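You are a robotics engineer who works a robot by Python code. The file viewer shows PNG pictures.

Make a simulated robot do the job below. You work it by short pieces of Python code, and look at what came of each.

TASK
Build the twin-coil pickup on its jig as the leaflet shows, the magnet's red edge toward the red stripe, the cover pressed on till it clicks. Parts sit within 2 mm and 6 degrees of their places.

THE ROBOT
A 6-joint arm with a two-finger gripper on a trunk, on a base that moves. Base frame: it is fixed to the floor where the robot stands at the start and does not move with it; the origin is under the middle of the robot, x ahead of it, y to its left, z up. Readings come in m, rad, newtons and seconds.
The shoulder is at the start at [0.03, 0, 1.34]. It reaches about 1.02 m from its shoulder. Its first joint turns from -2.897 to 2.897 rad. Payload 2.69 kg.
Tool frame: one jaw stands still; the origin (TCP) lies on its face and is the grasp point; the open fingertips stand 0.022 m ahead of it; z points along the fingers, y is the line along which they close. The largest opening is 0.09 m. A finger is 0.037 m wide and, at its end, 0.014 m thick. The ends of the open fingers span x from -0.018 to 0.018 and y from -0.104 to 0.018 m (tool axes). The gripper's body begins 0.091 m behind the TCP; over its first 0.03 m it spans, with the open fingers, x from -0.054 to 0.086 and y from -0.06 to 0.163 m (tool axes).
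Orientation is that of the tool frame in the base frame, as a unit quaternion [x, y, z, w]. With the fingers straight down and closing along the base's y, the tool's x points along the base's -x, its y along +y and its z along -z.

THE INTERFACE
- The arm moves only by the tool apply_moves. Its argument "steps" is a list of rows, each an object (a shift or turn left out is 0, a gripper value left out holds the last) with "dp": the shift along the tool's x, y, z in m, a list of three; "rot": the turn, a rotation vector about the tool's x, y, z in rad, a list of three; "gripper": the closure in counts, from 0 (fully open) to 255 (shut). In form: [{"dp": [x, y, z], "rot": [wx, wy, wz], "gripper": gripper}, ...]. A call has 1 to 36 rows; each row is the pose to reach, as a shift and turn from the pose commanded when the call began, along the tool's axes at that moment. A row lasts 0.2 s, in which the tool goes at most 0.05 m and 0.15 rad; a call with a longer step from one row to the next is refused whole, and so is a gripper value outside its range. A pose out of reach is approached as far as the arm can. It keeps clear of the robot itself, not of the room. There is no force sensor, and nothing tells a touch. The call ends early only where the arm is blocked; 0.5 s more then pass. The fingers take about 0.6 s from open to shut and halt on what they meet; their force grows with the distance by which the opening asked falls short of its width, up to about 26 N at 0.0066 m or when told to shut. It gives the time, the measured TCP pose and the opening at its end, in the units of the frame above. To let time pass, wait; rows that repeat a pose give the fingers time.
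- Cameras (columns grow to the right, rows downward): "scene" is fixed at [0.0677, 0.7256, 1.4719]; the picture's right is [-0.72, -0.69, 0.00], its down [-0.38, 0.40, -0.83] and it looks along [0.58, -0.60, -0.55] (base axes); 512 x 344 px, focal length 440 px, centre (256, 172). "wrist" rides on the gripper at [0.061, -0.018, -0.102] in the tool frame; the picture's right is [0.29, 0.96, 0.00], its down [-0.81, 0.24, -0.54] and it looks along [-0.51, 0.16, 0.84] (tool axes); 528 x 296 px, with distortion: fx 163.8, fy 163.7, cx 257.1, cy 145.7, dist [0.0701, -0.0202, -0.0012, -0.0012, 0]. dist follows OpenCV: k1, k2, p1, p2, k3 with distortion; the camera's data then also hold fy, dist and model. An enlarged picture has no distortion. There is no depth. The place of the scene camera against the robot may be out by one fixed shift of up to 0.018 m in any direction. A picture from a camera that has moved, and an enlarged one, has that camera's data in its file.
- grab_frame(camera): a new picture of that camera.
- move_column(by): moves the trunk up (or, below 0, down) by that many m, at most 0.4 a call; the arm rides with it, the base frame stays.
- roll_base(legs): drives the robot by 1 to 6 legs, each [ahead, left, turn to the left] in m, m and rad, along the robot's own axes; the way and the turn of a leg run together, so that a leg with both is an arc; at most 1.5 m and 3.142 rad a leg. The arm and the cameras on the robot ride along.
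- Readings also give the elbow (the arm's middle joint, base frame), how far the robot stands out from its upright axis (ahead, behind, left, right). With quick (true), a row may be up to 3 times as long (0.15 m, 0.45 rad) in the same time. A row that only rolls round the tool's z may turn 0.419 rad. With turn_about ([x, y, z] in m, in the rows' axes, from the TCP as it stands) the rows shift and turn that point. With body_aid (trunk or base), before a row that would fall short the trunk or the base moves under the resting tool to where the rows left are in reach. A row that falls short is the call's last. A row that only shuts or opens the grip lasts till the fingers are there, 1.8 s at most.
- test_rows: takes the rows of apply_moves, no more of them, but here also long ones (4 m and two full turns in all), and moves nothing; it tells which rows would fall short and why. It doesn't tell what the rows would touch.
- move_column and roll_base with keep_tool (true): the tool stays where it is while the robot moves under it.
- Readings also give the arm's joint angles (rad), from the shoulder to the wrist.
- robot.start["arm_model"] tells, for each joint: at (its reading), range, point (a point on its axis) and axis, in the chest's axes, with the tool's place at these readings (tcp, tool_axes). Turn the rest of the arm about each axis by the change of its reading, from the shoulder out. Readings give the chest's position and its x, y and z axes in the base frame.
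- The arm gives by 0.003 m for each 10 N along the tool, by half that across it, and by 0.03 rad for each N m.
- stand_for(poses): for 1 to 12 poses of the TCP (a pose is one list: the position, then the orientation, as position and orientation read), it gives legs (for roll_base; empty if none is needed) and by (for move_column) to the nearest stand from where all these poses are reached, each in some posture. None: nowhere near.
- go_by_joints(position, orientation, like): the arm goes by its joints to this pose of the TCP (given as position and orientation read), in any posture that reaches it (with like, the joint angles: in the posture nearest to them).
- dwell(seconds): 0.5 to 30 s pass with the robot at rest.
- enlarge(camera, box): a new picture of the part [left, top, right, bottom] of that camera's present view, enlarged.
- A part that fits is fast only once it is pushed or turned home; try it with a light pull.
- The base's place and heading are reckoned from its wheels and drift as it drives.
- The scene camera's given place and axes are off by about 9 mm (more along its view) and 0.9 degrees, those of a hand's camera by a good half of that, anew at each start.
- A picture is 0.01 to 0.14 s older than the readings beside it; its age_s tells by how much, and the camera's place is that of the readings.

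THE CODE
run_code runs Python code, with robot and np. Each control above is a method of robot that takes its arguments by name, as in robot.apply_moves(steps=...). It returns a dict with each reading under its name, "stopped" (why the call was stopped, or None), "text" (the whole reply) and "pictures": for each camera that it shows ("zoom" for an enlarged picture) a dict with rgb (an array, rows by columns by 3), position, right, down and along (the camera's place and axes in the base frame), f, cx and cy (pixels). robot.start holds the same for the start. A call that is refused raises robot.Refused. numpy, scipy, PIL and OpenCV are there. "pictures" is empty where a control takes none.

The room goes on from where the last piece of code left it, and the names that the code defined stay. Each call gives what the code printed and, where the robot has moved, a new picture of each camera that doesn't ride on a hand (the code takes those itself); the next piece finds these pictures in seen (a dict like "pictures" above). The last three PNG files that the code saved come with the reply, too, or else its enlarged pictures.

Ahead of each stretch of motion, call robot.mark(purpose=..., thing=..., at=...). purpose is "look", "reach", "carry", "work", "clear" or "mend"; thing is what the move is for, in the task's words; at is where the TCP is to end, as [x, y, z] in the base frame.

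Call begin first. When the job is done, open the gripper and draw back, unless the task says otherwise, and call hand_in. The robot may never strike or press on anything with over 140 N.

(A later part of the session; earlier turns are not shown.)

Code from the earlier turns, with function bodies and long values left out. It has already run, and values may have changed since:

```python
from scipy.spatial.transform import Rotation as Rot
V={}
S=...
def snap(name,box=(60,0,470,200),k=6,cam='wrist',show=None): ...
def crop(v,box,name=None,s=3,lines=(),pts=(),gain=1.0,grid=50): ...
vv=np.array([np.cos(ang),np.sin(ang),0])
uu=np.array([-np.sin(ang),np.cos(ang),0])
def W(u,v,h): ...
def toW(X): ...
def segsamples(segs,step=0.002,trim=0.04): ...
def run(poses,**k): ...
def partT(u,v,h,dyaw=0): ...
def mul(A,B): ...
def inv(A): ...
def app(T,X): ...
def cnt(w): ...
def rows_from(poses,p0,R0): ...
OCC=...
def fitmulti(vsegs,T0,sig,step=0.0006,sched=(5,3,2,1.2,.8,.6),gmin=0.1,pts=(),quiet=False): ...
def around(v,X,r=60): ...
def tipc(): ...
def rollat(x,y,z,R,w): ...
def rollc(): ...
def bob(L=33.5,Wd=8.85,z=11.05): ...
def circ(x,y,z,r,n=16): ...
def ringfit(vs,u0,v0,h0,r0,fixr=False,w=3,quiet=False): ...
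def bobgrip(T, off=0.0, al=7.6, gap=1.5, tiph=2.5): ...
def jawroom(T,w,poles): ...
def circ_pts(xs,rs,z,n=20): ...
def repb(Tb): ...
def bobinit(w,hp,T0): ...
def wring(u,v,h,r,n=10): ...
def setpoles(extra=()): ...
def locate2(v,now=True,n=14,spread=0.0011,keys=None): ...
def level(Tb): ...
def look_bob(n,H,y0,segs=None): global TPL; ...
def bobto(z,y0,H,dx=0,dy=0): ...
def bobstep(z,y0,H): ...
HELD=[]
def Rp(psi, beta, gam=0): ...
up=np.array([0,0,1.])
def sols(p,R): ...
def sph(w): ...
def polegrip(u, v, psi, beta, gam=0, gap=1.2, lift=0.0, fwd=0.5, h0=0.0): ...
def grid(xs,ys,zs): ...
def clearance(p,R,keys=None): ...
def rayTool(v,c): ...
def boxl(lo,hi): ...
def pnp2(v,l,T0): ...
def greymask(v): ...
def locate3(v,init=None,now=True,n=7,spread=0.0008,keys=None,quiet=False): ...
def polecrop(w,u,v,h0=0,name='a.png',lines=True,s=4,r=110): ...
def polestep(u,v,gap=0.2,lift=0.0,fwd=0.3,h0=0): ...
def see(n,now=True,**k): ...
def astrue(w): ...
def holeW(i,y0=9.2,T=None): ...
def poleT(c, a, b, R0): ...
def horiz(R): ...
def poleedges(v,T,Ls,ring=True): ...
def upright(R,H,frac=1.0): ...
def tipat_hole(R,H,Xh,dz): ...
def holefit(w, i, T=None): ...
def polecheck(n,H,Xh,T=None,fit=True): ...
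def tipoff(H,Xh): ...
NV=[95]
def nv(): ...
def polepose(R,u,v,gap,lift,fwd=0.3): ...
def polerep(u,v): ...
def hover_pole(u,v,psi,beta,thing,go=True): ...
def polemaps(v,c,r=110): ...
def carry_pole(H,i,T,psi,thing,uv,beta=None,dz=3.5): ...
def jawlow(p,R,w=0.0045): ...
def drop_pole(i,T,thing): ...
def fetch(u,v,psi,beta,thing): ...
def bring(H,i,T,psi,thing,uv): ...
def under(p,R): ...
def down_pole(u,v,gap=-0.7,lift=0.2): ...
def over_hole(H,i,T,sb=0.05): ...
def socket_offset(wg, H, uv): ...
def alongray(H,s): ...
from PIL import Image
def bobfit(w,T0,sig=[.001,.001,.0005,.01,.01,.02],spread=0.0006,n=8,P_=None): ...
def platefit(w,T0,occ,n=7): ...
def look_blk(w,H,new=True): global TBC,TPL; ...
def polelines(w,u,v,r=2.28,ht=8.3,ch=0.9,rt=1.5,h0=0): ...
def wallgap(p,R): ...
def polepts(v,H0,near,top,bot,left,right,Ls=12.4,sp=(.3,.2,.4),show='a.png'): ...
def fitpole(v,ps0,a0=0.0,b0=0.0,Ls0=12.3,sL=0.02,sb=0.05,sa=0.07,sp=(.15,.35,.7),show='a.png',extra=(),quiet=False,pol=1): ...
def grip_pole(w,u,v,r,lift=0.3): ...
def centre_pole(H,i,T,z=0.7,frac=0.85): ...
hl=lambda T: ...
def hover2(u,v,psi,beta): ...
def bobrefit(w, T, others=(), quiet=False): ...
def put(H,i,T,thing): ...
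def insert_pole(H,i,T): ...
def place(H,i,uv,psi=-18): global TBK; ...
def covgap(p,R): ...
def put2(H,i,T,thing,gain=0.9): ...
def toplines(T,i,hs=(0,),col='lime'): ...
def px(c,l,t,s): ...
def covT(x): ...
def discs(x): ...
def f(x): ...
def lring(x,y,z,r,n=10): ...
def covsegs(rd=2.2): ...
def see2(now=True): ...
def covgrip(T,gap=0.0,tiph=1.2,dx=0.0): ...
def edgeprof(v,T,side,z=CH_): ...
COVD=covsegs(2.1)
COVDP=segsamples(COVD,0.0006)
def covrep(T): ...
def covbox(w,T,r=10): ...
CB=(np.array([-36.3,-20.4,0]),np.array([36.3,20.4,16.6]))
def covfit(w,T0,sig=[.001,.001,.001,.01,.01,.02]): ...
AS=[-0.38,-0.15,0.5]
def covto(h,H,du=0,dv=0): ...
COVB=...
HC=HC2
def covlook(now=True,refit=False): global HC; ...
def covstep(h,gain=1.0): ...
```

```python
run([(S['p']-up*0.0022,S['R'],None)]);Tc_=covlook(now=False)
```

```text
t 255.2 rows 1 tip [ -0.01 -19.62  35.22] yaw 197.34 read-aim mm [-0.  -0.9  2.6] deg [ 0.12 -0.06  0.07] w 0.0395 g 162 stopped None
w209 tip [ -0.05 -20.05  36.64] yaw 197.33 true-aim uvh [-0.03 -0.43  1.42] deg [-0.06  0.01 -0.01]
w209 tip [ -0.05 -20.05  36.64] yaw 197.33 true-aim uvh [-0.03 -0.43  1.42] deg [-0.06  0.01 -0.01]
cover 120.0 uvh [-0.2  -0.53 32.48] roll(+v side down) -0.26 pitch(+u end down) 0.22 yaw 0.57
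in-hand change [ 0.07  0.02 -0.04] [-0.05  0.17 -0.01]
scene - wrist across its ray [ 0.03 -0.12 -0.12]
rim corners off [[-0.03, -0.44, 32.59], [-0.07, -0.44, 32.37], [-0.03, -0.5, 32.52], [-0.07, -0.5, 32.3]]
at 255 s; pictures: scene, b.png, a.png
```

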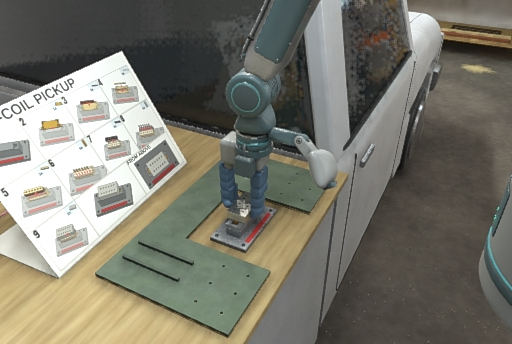

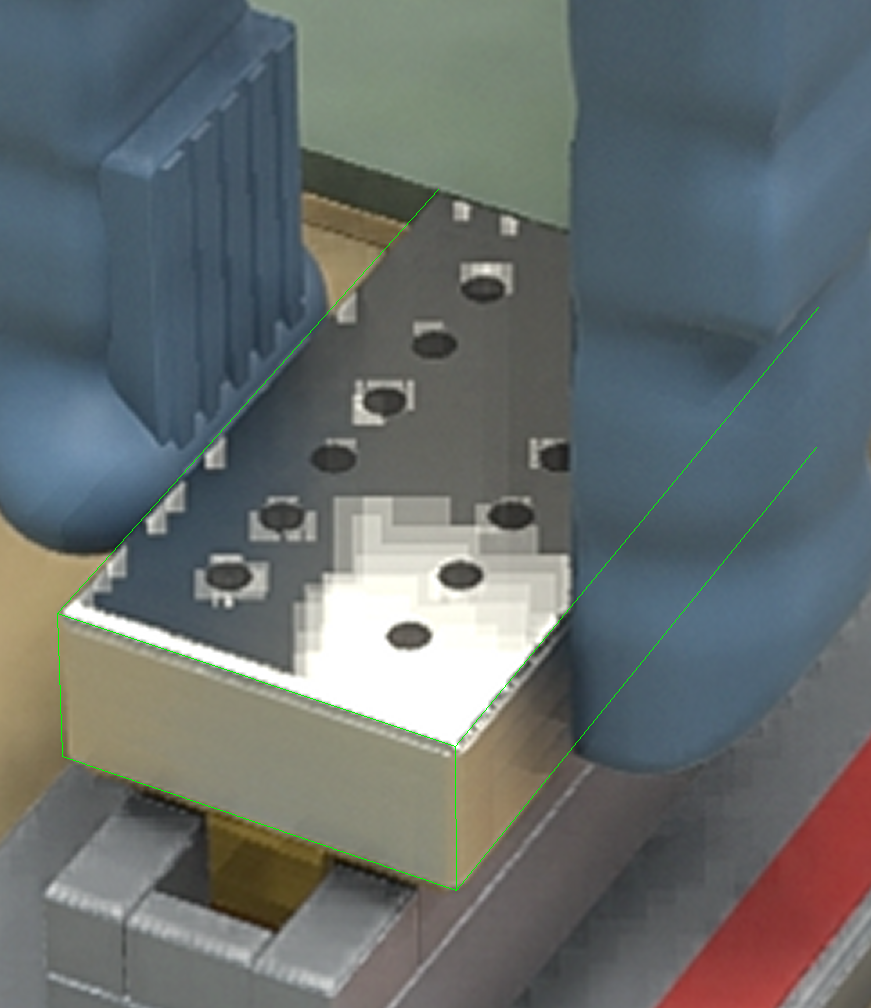

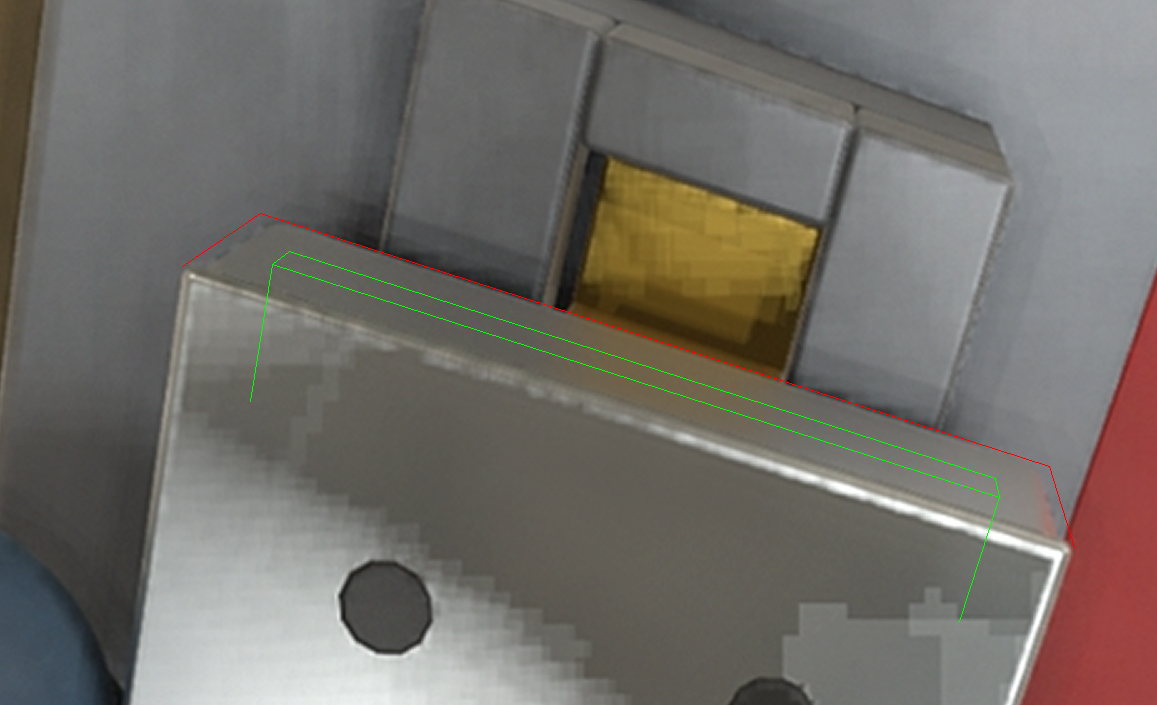

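```python
robot.mark(purpose='work',thing='cover',at=[float(x) for x in covto(30,HC)[0]])
p0=S['p'].copy();R=S['R']
r=run([(p0-up*d*1e-3,R,None) for d in(2.5,5.5,8.0)])
PRESS=dict(p=p0.copy())
Pa=S['p'].copy();S['p']=p0-up*0.001;Tc_=covlook(now=False);V['w%d'%NV[0]]['p_aim']=Pa;S['p']=Pa;print(S['w'],r['text'][:200])
```

```text
t 255.9 rows 3 tip [ -0.01 -19.62  27.22] yaw 197.34 read-aim mm [ 1.  0. 10.] deg [ 0.01 -0.41  0.07] w 0.0395 g 162 stopped None
w210 tip [ -0.16 -19.95  35.11] yaw 197.36 true-aim uvh [-0.14 -0.33  0.89] deg [-0.23 -0.14  0.02]
w210 tip [ -0.16 -19.95  35.11] yaw 197.36 true-aim uvh [-0.14 -0.33  0.89] deg [-0.23 -0.14  0.02]
cover 120.0 uvh [-0.31 -0.44 31.01] roll(+v side down) -0.44 pitch(+u end down) 0.38 yaw 0.60
in-hand change [ 0.07  0.03 -0.04] [-0.05  0.17 -0.01]
scene - wrist across its ray [-0.02 -0.24 -0.13]
rim corners off [[-0.13, -0.31, 31.27], [-0.19, -0.31, 30.93], [-0.13, -0.41, 31.01], [-0.19, -0.41, 30.67]]
0.0395 time: 255.9
position: [0.5404, 0.2342, 0.9421]
orientation: [0.806, -0.592, -0.001, -0.002]
gripper_width: 0.0395
joint angles: [-0.428, 1.047, 0.0, 1.679, 0.01, 0.412, -1.456]
elbow: [0.3662, 0.1519,
at 256 s; pictures: scene, b.png, a.png
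```

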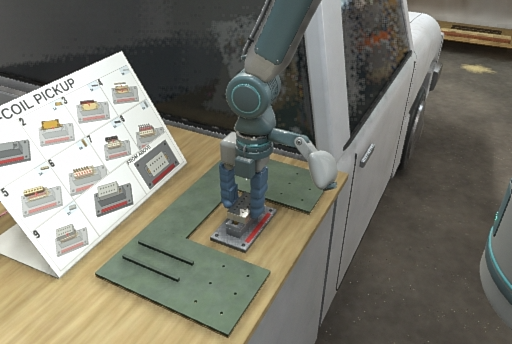

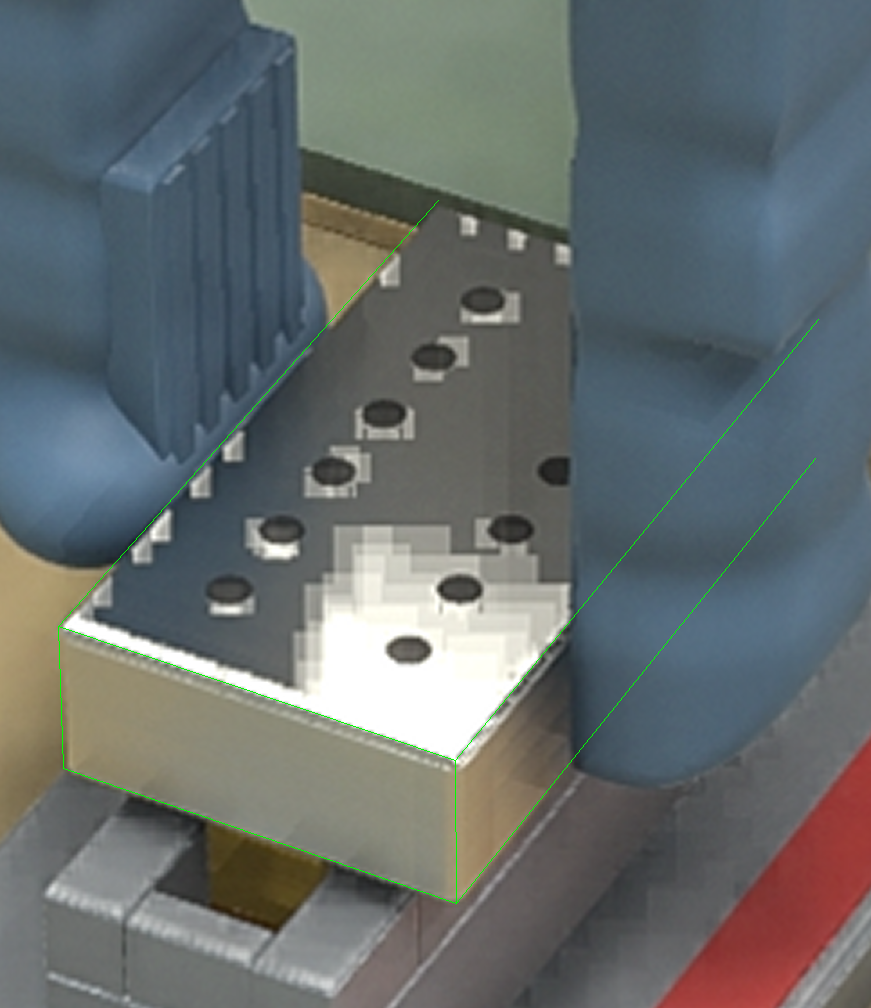

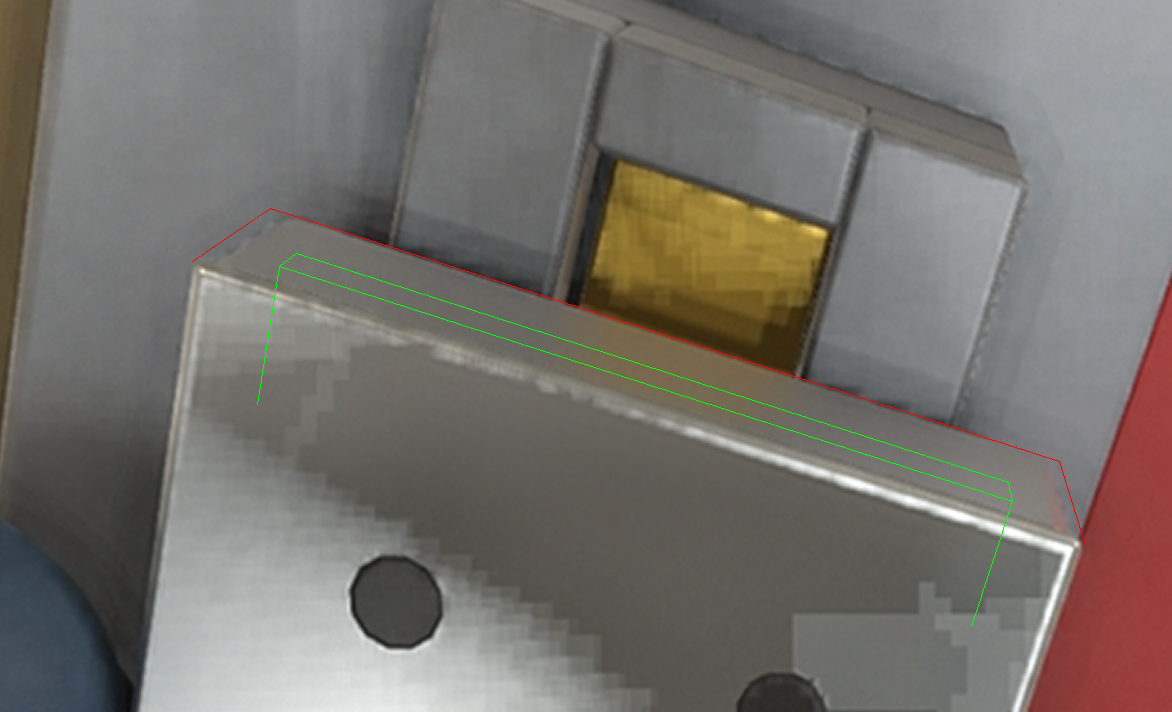

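```python
def presslook():
    Pa=S['p'].copy();S['p']=covto(30.7,HC,dv=-0.4)[0];Tc=covlook(now=False);m=V['w%d'%NV[0]];m['p_aim']=Pa;S['p']=Pa;print('overtravel mm %.1f'%((m['p'][2]-Pa[2])*1e3),'w',S['w']);return Tc
p1=S['p'].copy()
r=run([(p1-up*d*1e-3,R,None) for d in(3.0,6.0)]);Tc_=presslook()
```

```text
t 256.7 rows 2 tip [ -0.01 -19.62  21.22] yaw 197.34 read-aim mm [ 0.2 -1.6 13.8] deg [ 0.59 -0.97  0.06] w 0.0395 g 162 stopped None
w211 tip [ -1.26 -19.53  34.45] yaw 197.49 true-aim uvh [-1.25  0.33 -0.55] deg [-0.84  0.35  0.15]
w211 tip [ -1.26 -19.53  34.45] yaw 197.49 true-aim uvh [-1.25  0.33 -0.55] deg [-0.84  0.35  0.15]
cover 120.0 uvh [-1.41 -0.05 31.35] roll(+v side down) -0.06 pitch(+u end down) 0.15 yaw 0.85
in-hand change [ 0.14  0.1  -0.83] [-1.04  0.41 -0.13]
scene - wrist across its ray [ 0.5   0.28 -0.39]
rim corners off [[-1.11, 0.23, 30.73], [-1.26, 0.24, 29.97], [-1.11, -0.04, 31.08], [-1.26, -0.04, 30.31]]
overtravel mm 13.2 w 0.0395
at 257 s; pictures: scene, b.png, a.png
```

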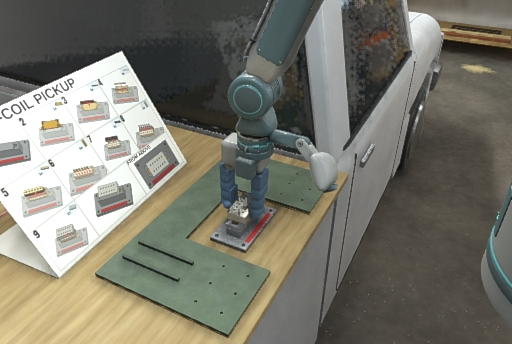

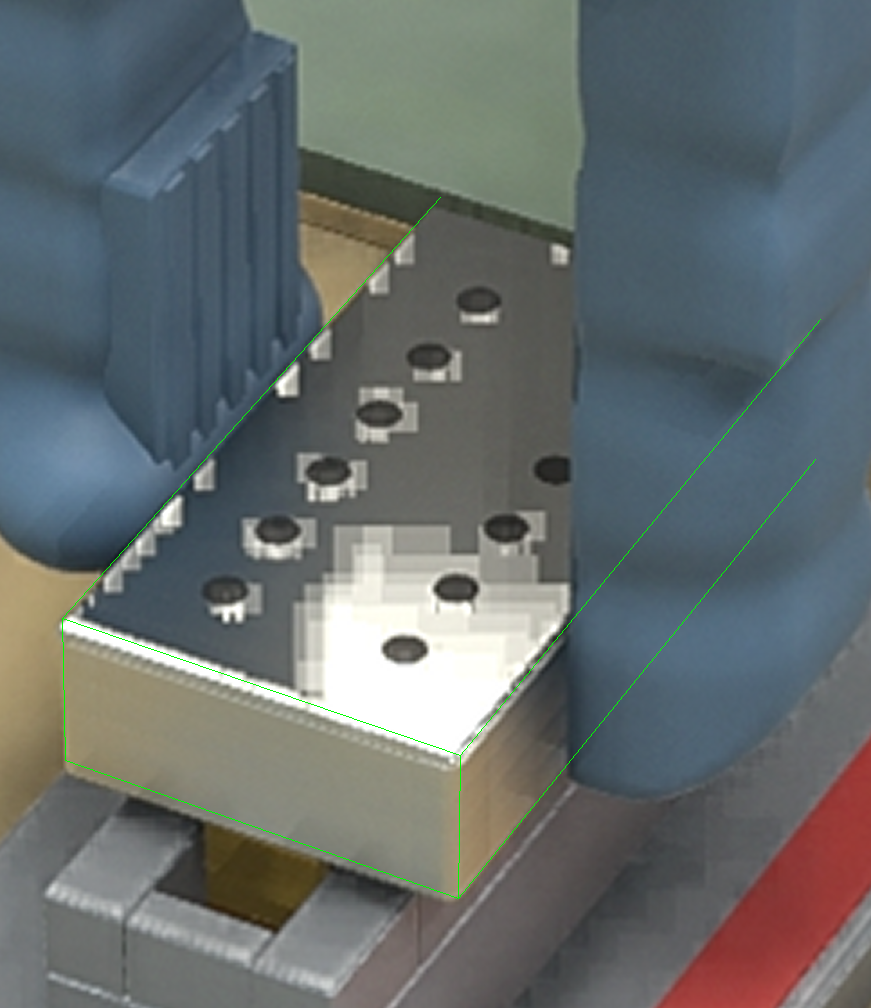

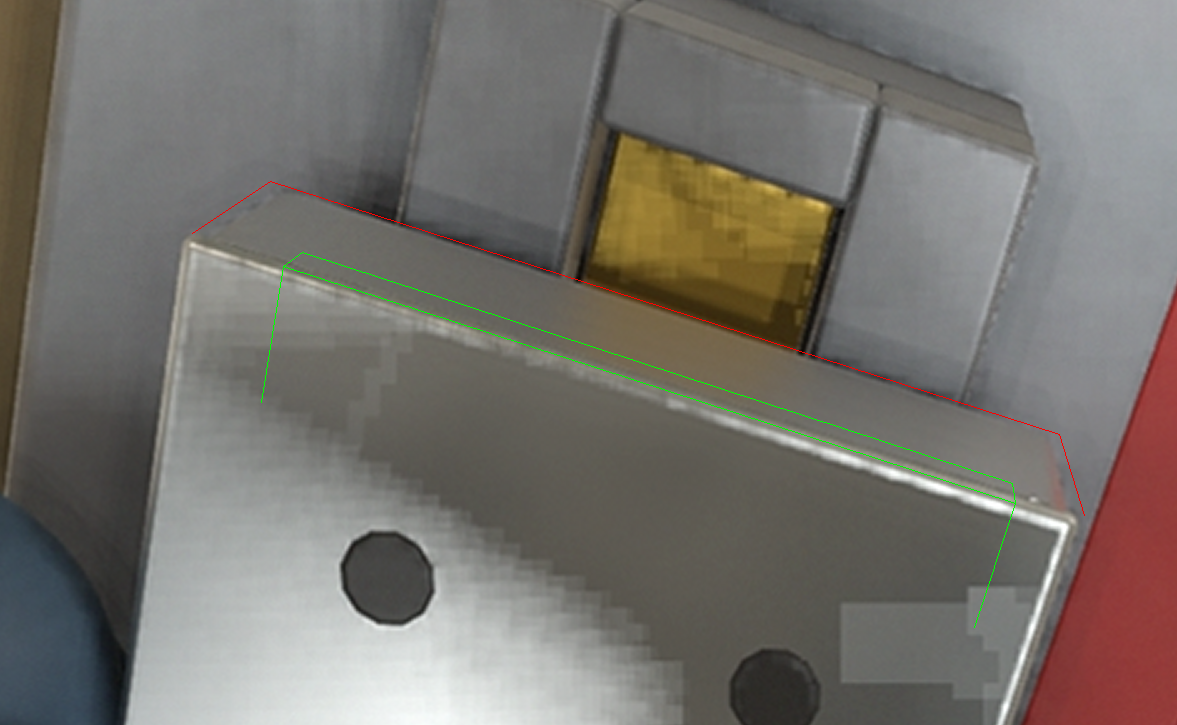

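```python
w='w%d'%NV[0];HC=mul(inv((V[w]['p'],V[w]['R'])),covfit(w,mul((V[w]['p'],V[w]['R']),HC)));HELD[:]=[(HC,)+CB]
robot.mark(purpose='work',thing='cover',at=[float(x) for x in S['p']+up*0.0163])
p2=S['p'].copy()
r=run([(p2+up*d*1e-3,R,None) for d in(7.0,13.0,16.3)]);Tc_=covlook(now=False)
```

```text
cover 120.0 uvh [-1.41 -0.05 31.35] roll(+v side down) -0.06 pitch(+u end down) 0.15 yaw 0.85
t 257.7 rows 3 tip [ -0.01 -19.62  37.52] yaw 197.34 read-aim mm [ 1.5 -0.6  0.4] deg [ 0.21 -0.13  0.07] w 0.0395 g 162 stopped None
w212 tip [ -1.06 -19.62  36.49] yaw 197.40 true-aim uvh [-1.05 -0.   -1.02] deg [0.08 0.28 0.06]
w212 tip [  0.1  -19.63  35.95] yaw 197.23 true-aim uvh [ 0.12 -0.01 -1.57] deg [-0.1  -0.01 -0.11]
cover 120.0 uvh [-0.12 -0.31 33.68] roll(+v side down) 0.79 pitch(+u end down) 0.50 yaw 0.64
in-hand change [-0.05  0.12 -1.08] [-0.1  -0.   -0.05]
scene - wrist across its ray [-0.51 -0.06  0.55]
rim corners off [[-0.04, -0.08, 32.66], [-0.11, -0.08, 33.14], [-0.05, -0.2, 32.04], [-0.11, -0.2, 32.52]]
at 258 s; pictures: scene, b.png, a.png
```

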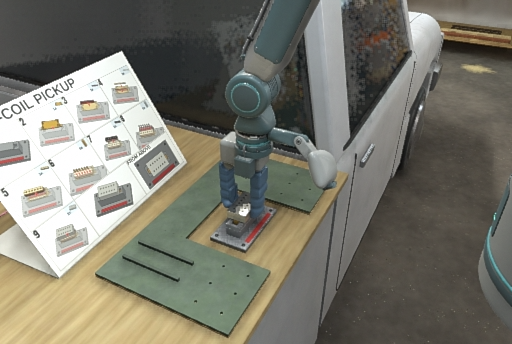

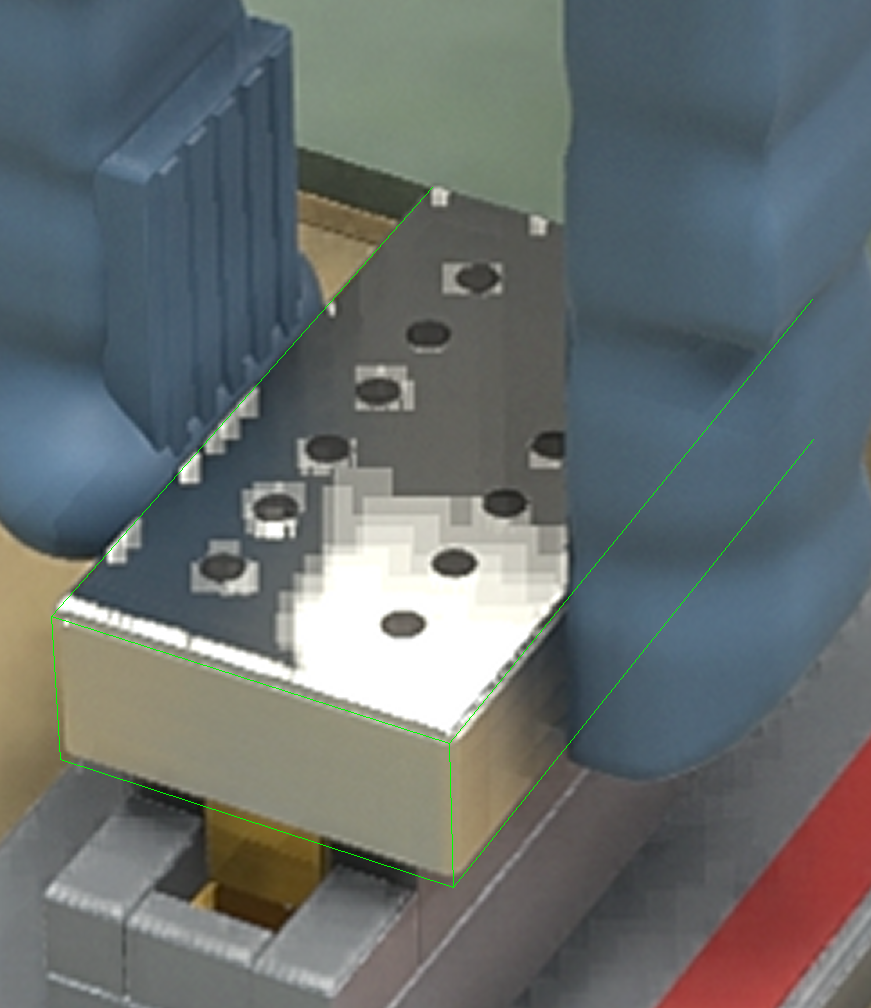

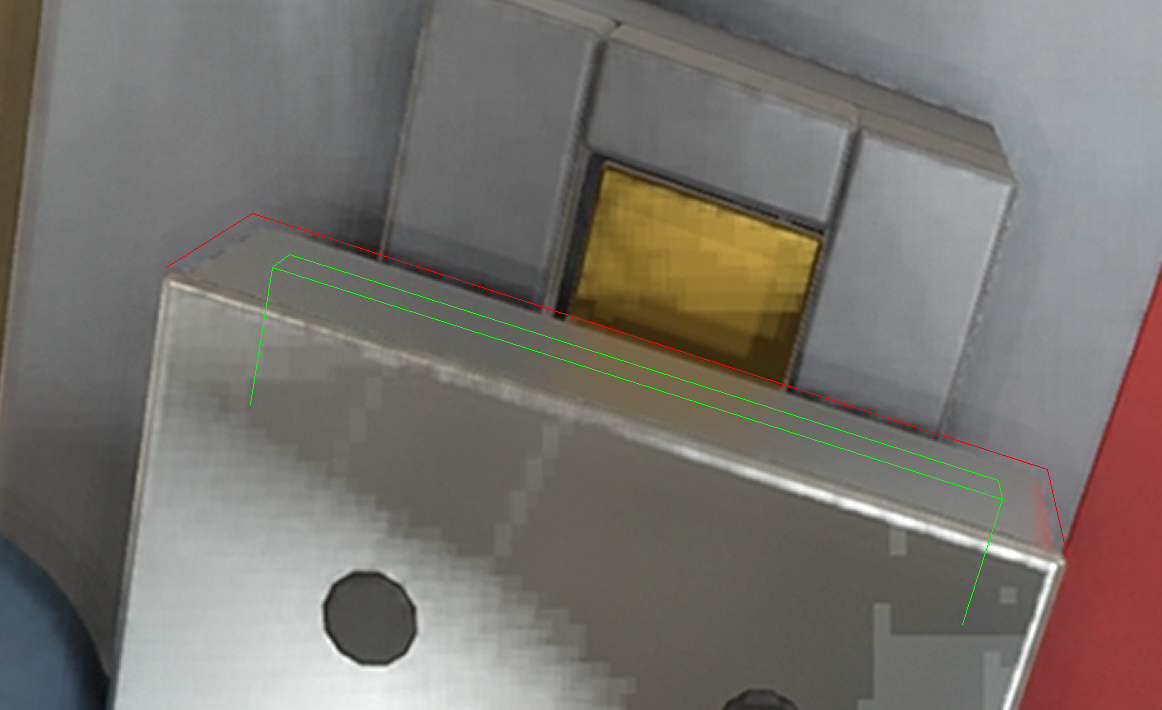

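```python
w='w%d'%NV[0];HC=mul(inv((V[w]['p'],V[w]['R'])),covfit(w,mul((V[w]['p'],V[w]['R']),HC)));HELD[:]=[(HC,)+CB]
p3=S['p'].copy();R2=Rot.from_rotvec(np.cross(mul((V[w]['p'],V[w]['R']),HC)[1][:,2],up)*0.8).as_matrix()@S['R']
pd=app((p3,S['R']),HC[0])-up*0.005-R2@HC[0]
robot.mark(purpose='carry',thing='pickup',at=[float(x) for x in pd])
run([(pd,R2,None)]);Tc_=covlook(now=False,refit=True)
```

```text
cover 120.0 uvh [-0.12 -0.31 33.68] roll(+v side down) 0.79 pitch(+u end down) 0.50 yaw 0.64
t 258.4 rows 1 tip [ -0.03 -19.64  32.31] yaw 197.34 read-aim mm [ 1.9 -0.3  3.1] deg [-0.21 -0.03  0.22] w 0.0395 g 162 stopped None
w213 tip [ -0.39 -19.59  33.26] yaw 197.58 true-aim uvh [-0.36  0.05  0.96] deg [-0.08 -0.23  0.23]
w213 tip [ -0.39 -19.59  33.26] yaw 197.58 true-aim uvh [-0.36  0.05  0.96] deg [-0.08 -0.23  0.23]
cover 120.0 uvh [-0.5  -0.27 31.22] roll(+v side down) 0.19 pitch(+u end down) 0.33 yaw 0.99
in-hand change [ 0.01  0.01 -0.02] [-0.02  0.01 -0.  ]
scene - wrist across its ray [-0.   -0.24 -0.15]
rim corners off [[-0.24, 0.09, 31.36], [-0.58, 0.09, 31.49], [-0.25, -0.53, 30.94], [-0.59, -0.52, 31.08]]
at 258 s; pictures: scene, b.png, a.png
```

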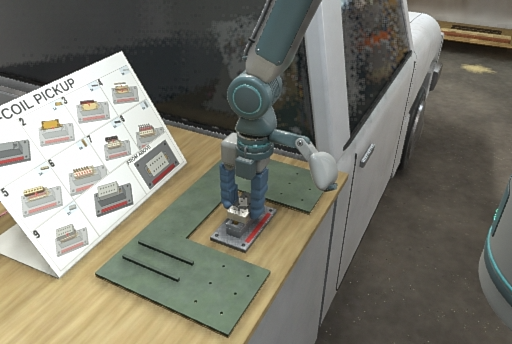

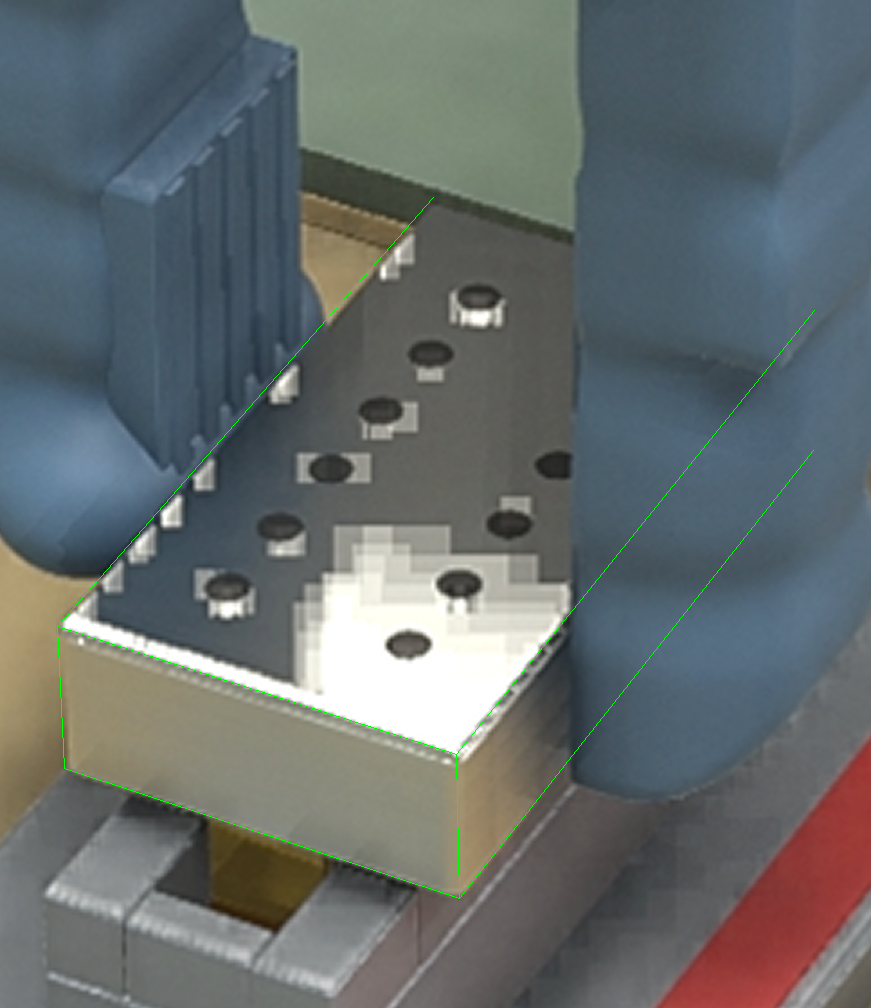

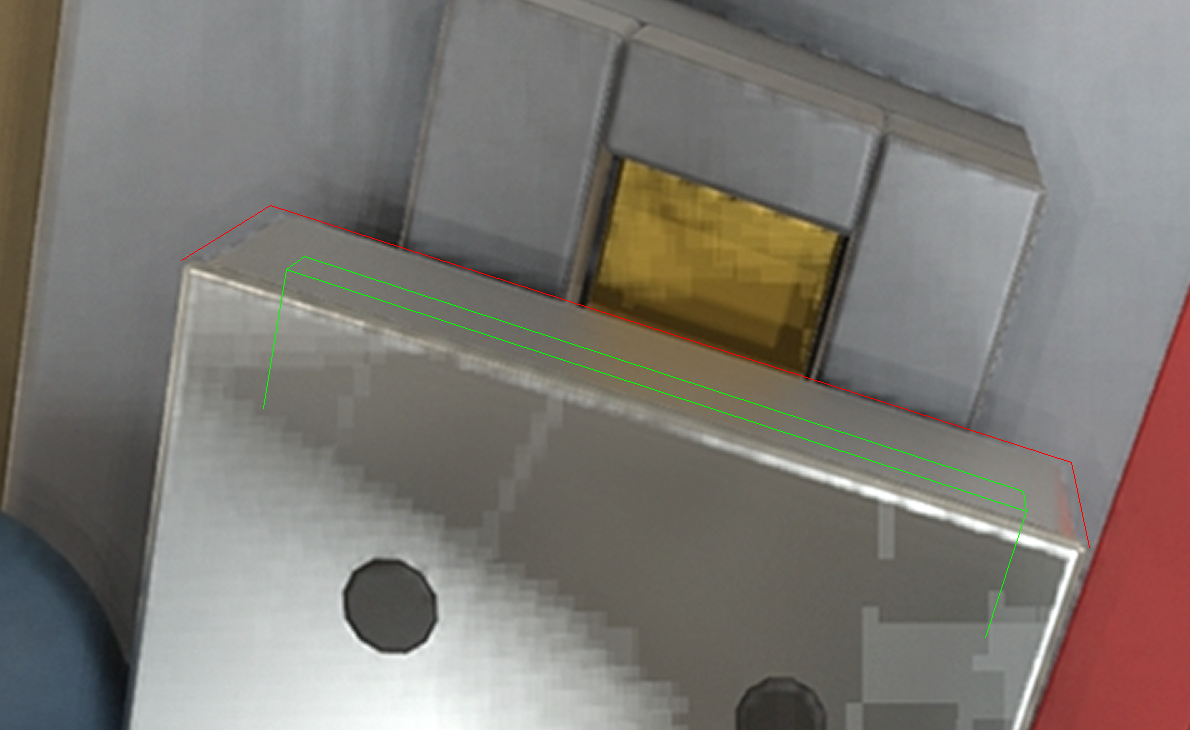

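```python
p4=S['p'].copy();R=S['R'];pe=p4+up*0.14-vv*0.02
robot.mark(purpose='clear',thing='cover',at=[float(x) for x in pe])
ps=[(p4+up*0.0005,R,cnt(0.052)),(p4+up*0.002-vv*0.003,R,cnt(0.06)),(p4+up*0.014-vv*0.005,R,cnt(0.07)),(p4+up*0.04-vv*0.007,R,20),(p4+up*0.08-vv*0.011,R,0),(p4+up*0.12-vv*0.017,R,0),(pe,R,0)]
print(robot.test_rows(steps=rows_from(ps,S['p'],S['R']))['text'])
run(ps);HELD[:]=[]
n=nv();w='w%d'%n;s='s%d'%n;snap(w,(40,0,440,200));snap(s,(200,175,285,232),cam='scene')
OCC['cover']=(partT(0,0,31,0),)+CB;locate3(w,n=10)
Tf=covfit(w,partT(-0.4,-0.3,31.0,0.9))
DSA=segsamples(COVD+[COVB[0],COVB[1],COVB[2],COVB[3],COVB[6]],0.0006)
Tf2=fitmulti([(s,DSA),(w,COVDP)],Tf,[.002,.002,.002,.02,.02,.02],sched=(3,2,1.2,.8,.6))
crop(s,around(s,W(np.array([-70,70,-70,70]),np.array([40,40,-40,-40]),np.array([30,-9,0,-9])),4),'b.png',s=2.6,gain=1.1,grid=None)
crop(w,(0,0,2307,1173),'a.png',s=0.55,gain=1.1,grid=None)
```

```text
every row is in reach
t 260.5 rows 7 tip [ -0.03 -39.64 172.31] yaw 197.34 read-aim mm [ 2.3 -0.5  2.2] deg [0.02 0.08 0.22] w 0.0897 g 0 stopped None
   {'n': 1369, 'inl': 1363, 'med': 0.14, 'sd': array([0.09, 0.08, 0.04, 0.22, 0.23, 0.2 ])} vs reading [-0.  -0.3 -2.5 -0.6 -0.3  1.7]
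w214 tip [ -0.03 -37.81 172.18] yaw 197.50 true-aim uvh [-0.    1.83 -0.13] deg [ 0.19 -0.05  0.16]
cover 120.0 uvh [-0.19 -0.27 30.96] roll(+v side down) 0.16 pitch(+u end down) 0.50 yaw 0.73
  part uvh [-0.08 -0.39 30.89] roll(+v side down) 0.53 pitch(+u end down) 0.16 yaw 0.69 [('s214', 586, 561, 0.23), ('w214', 240, 240, 0.17)]
at 261 s; pictures: scene, b.png, a.png
```

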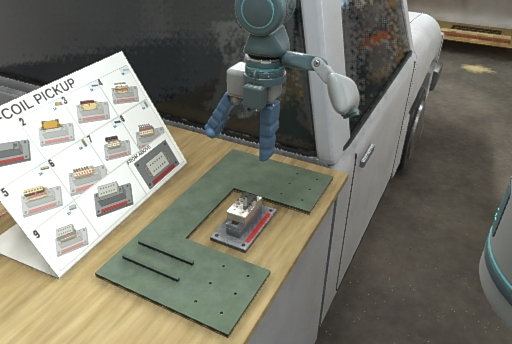

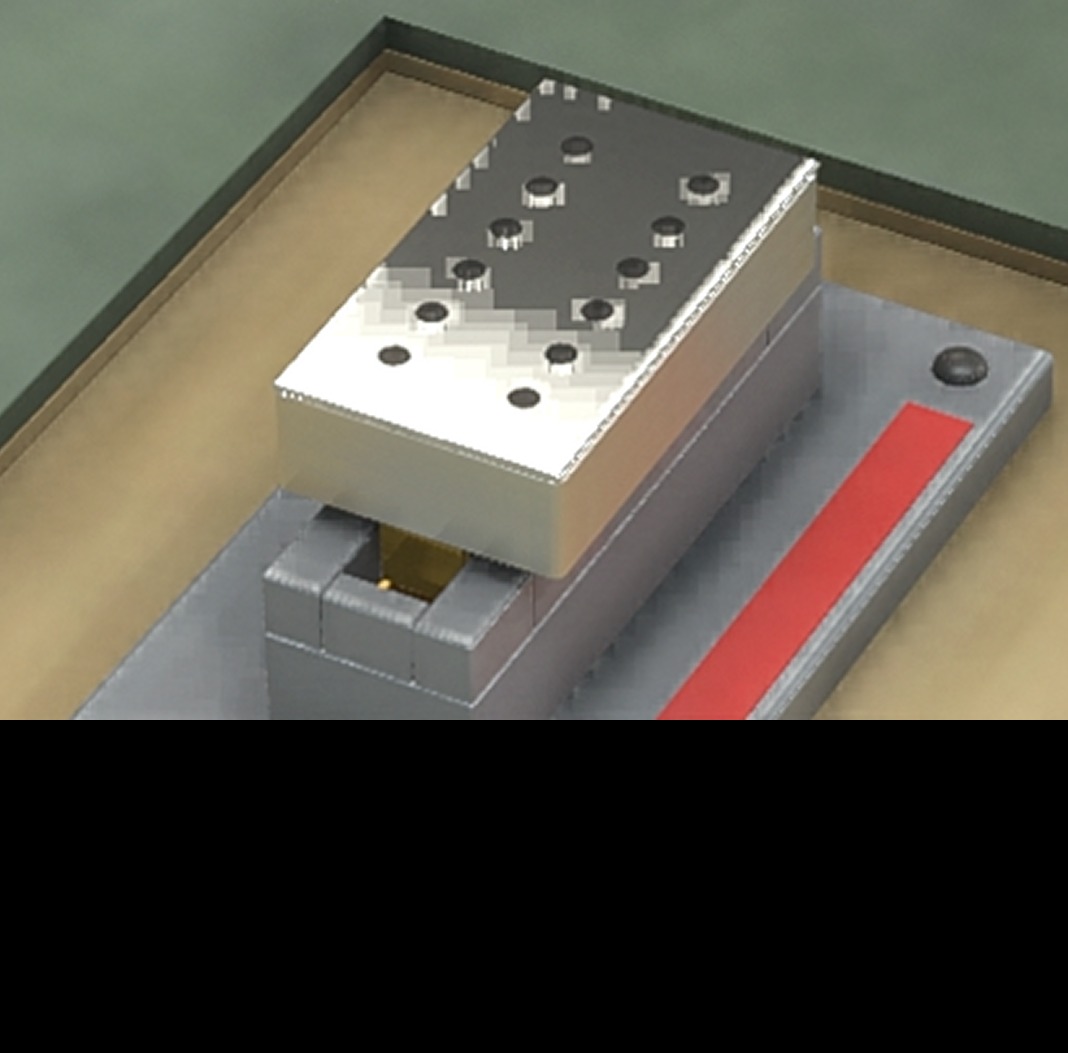

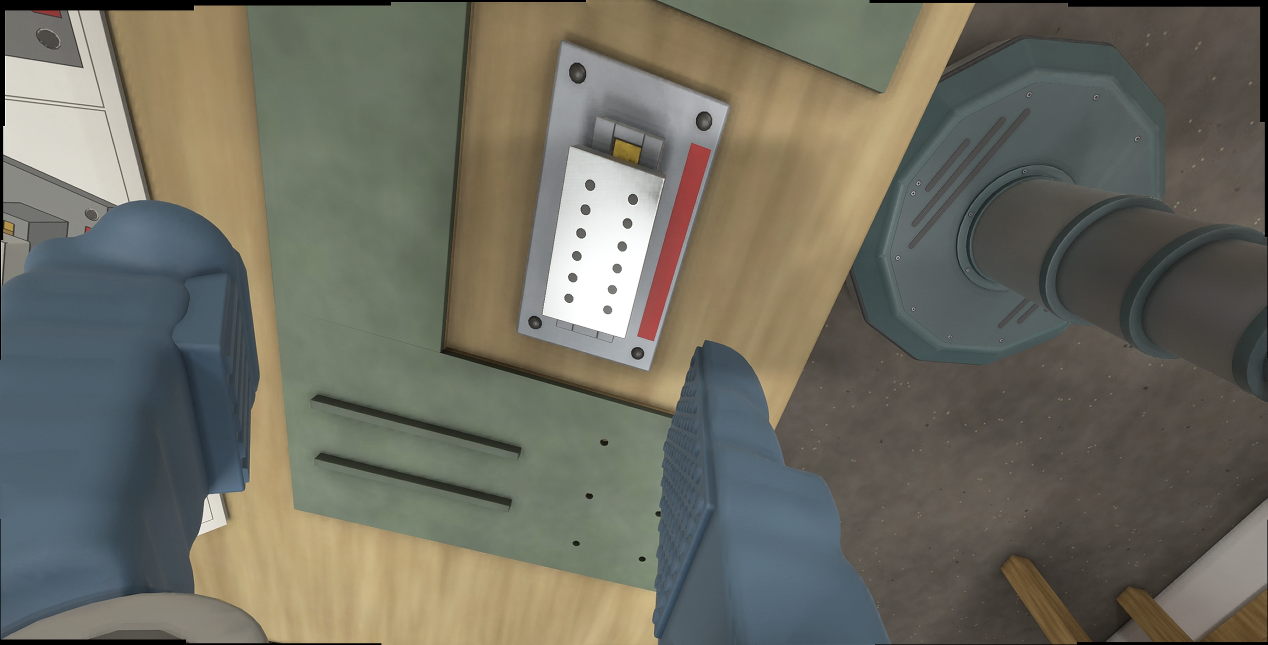

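```python
r=robot.enlarge(camera='scene',box=[0,45,195,285]);im=Image.fromarray(r['pictures']['zoom']['rgb']);print(im.size);im.resize((im.size[0]*2,im.size[1]*2),Image.BICUBIC).save('a.png')
r=robot.enlarge(camera='scene',box=[40,125,190,262]);im=Image.fromarray(r['pictures']['zoom']['rgb']);im.resize((im.size[0]*2,im.size[1]*2),Image.BICUBIC).save('b.png')
```

```text
(512, 344)
at 261 s; pictures: a.png, b.png
```

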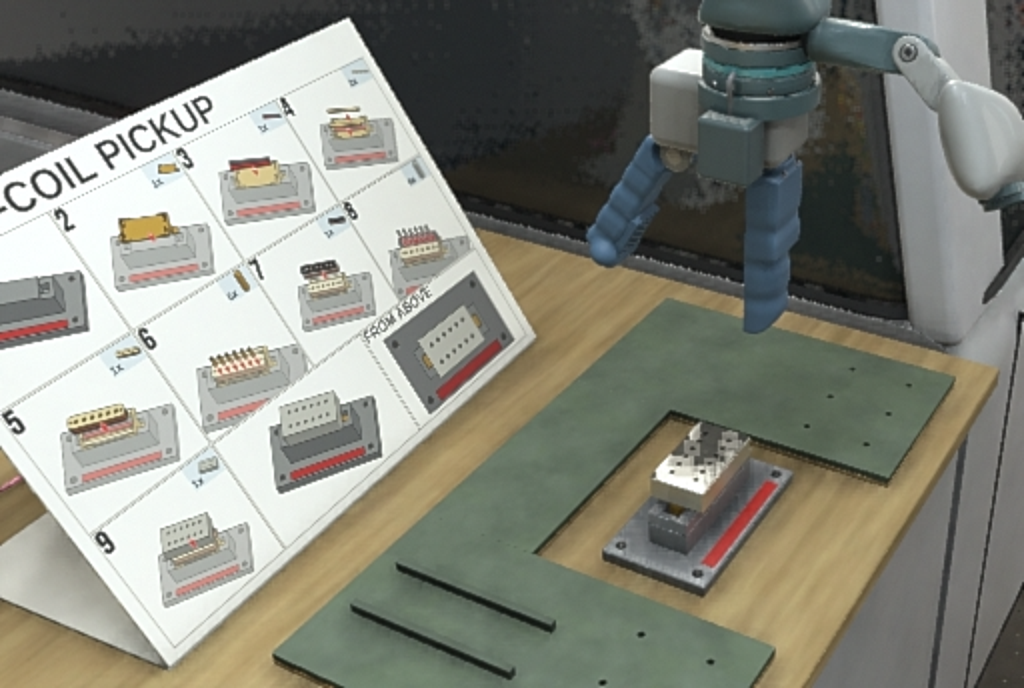

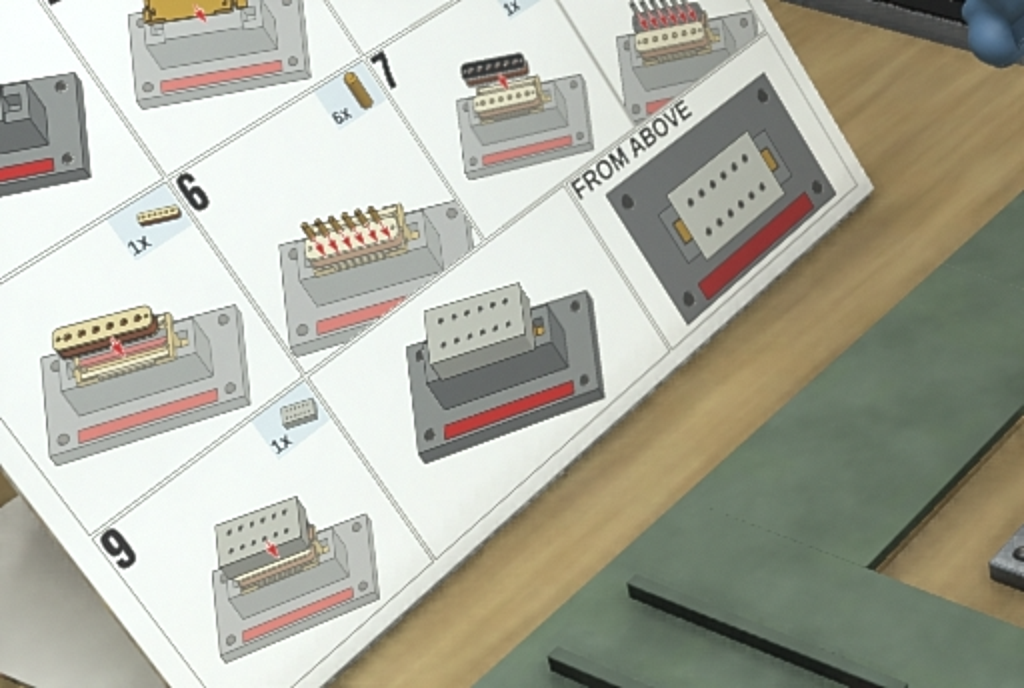

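Request:
hand_in()

```text
Handed in.
```

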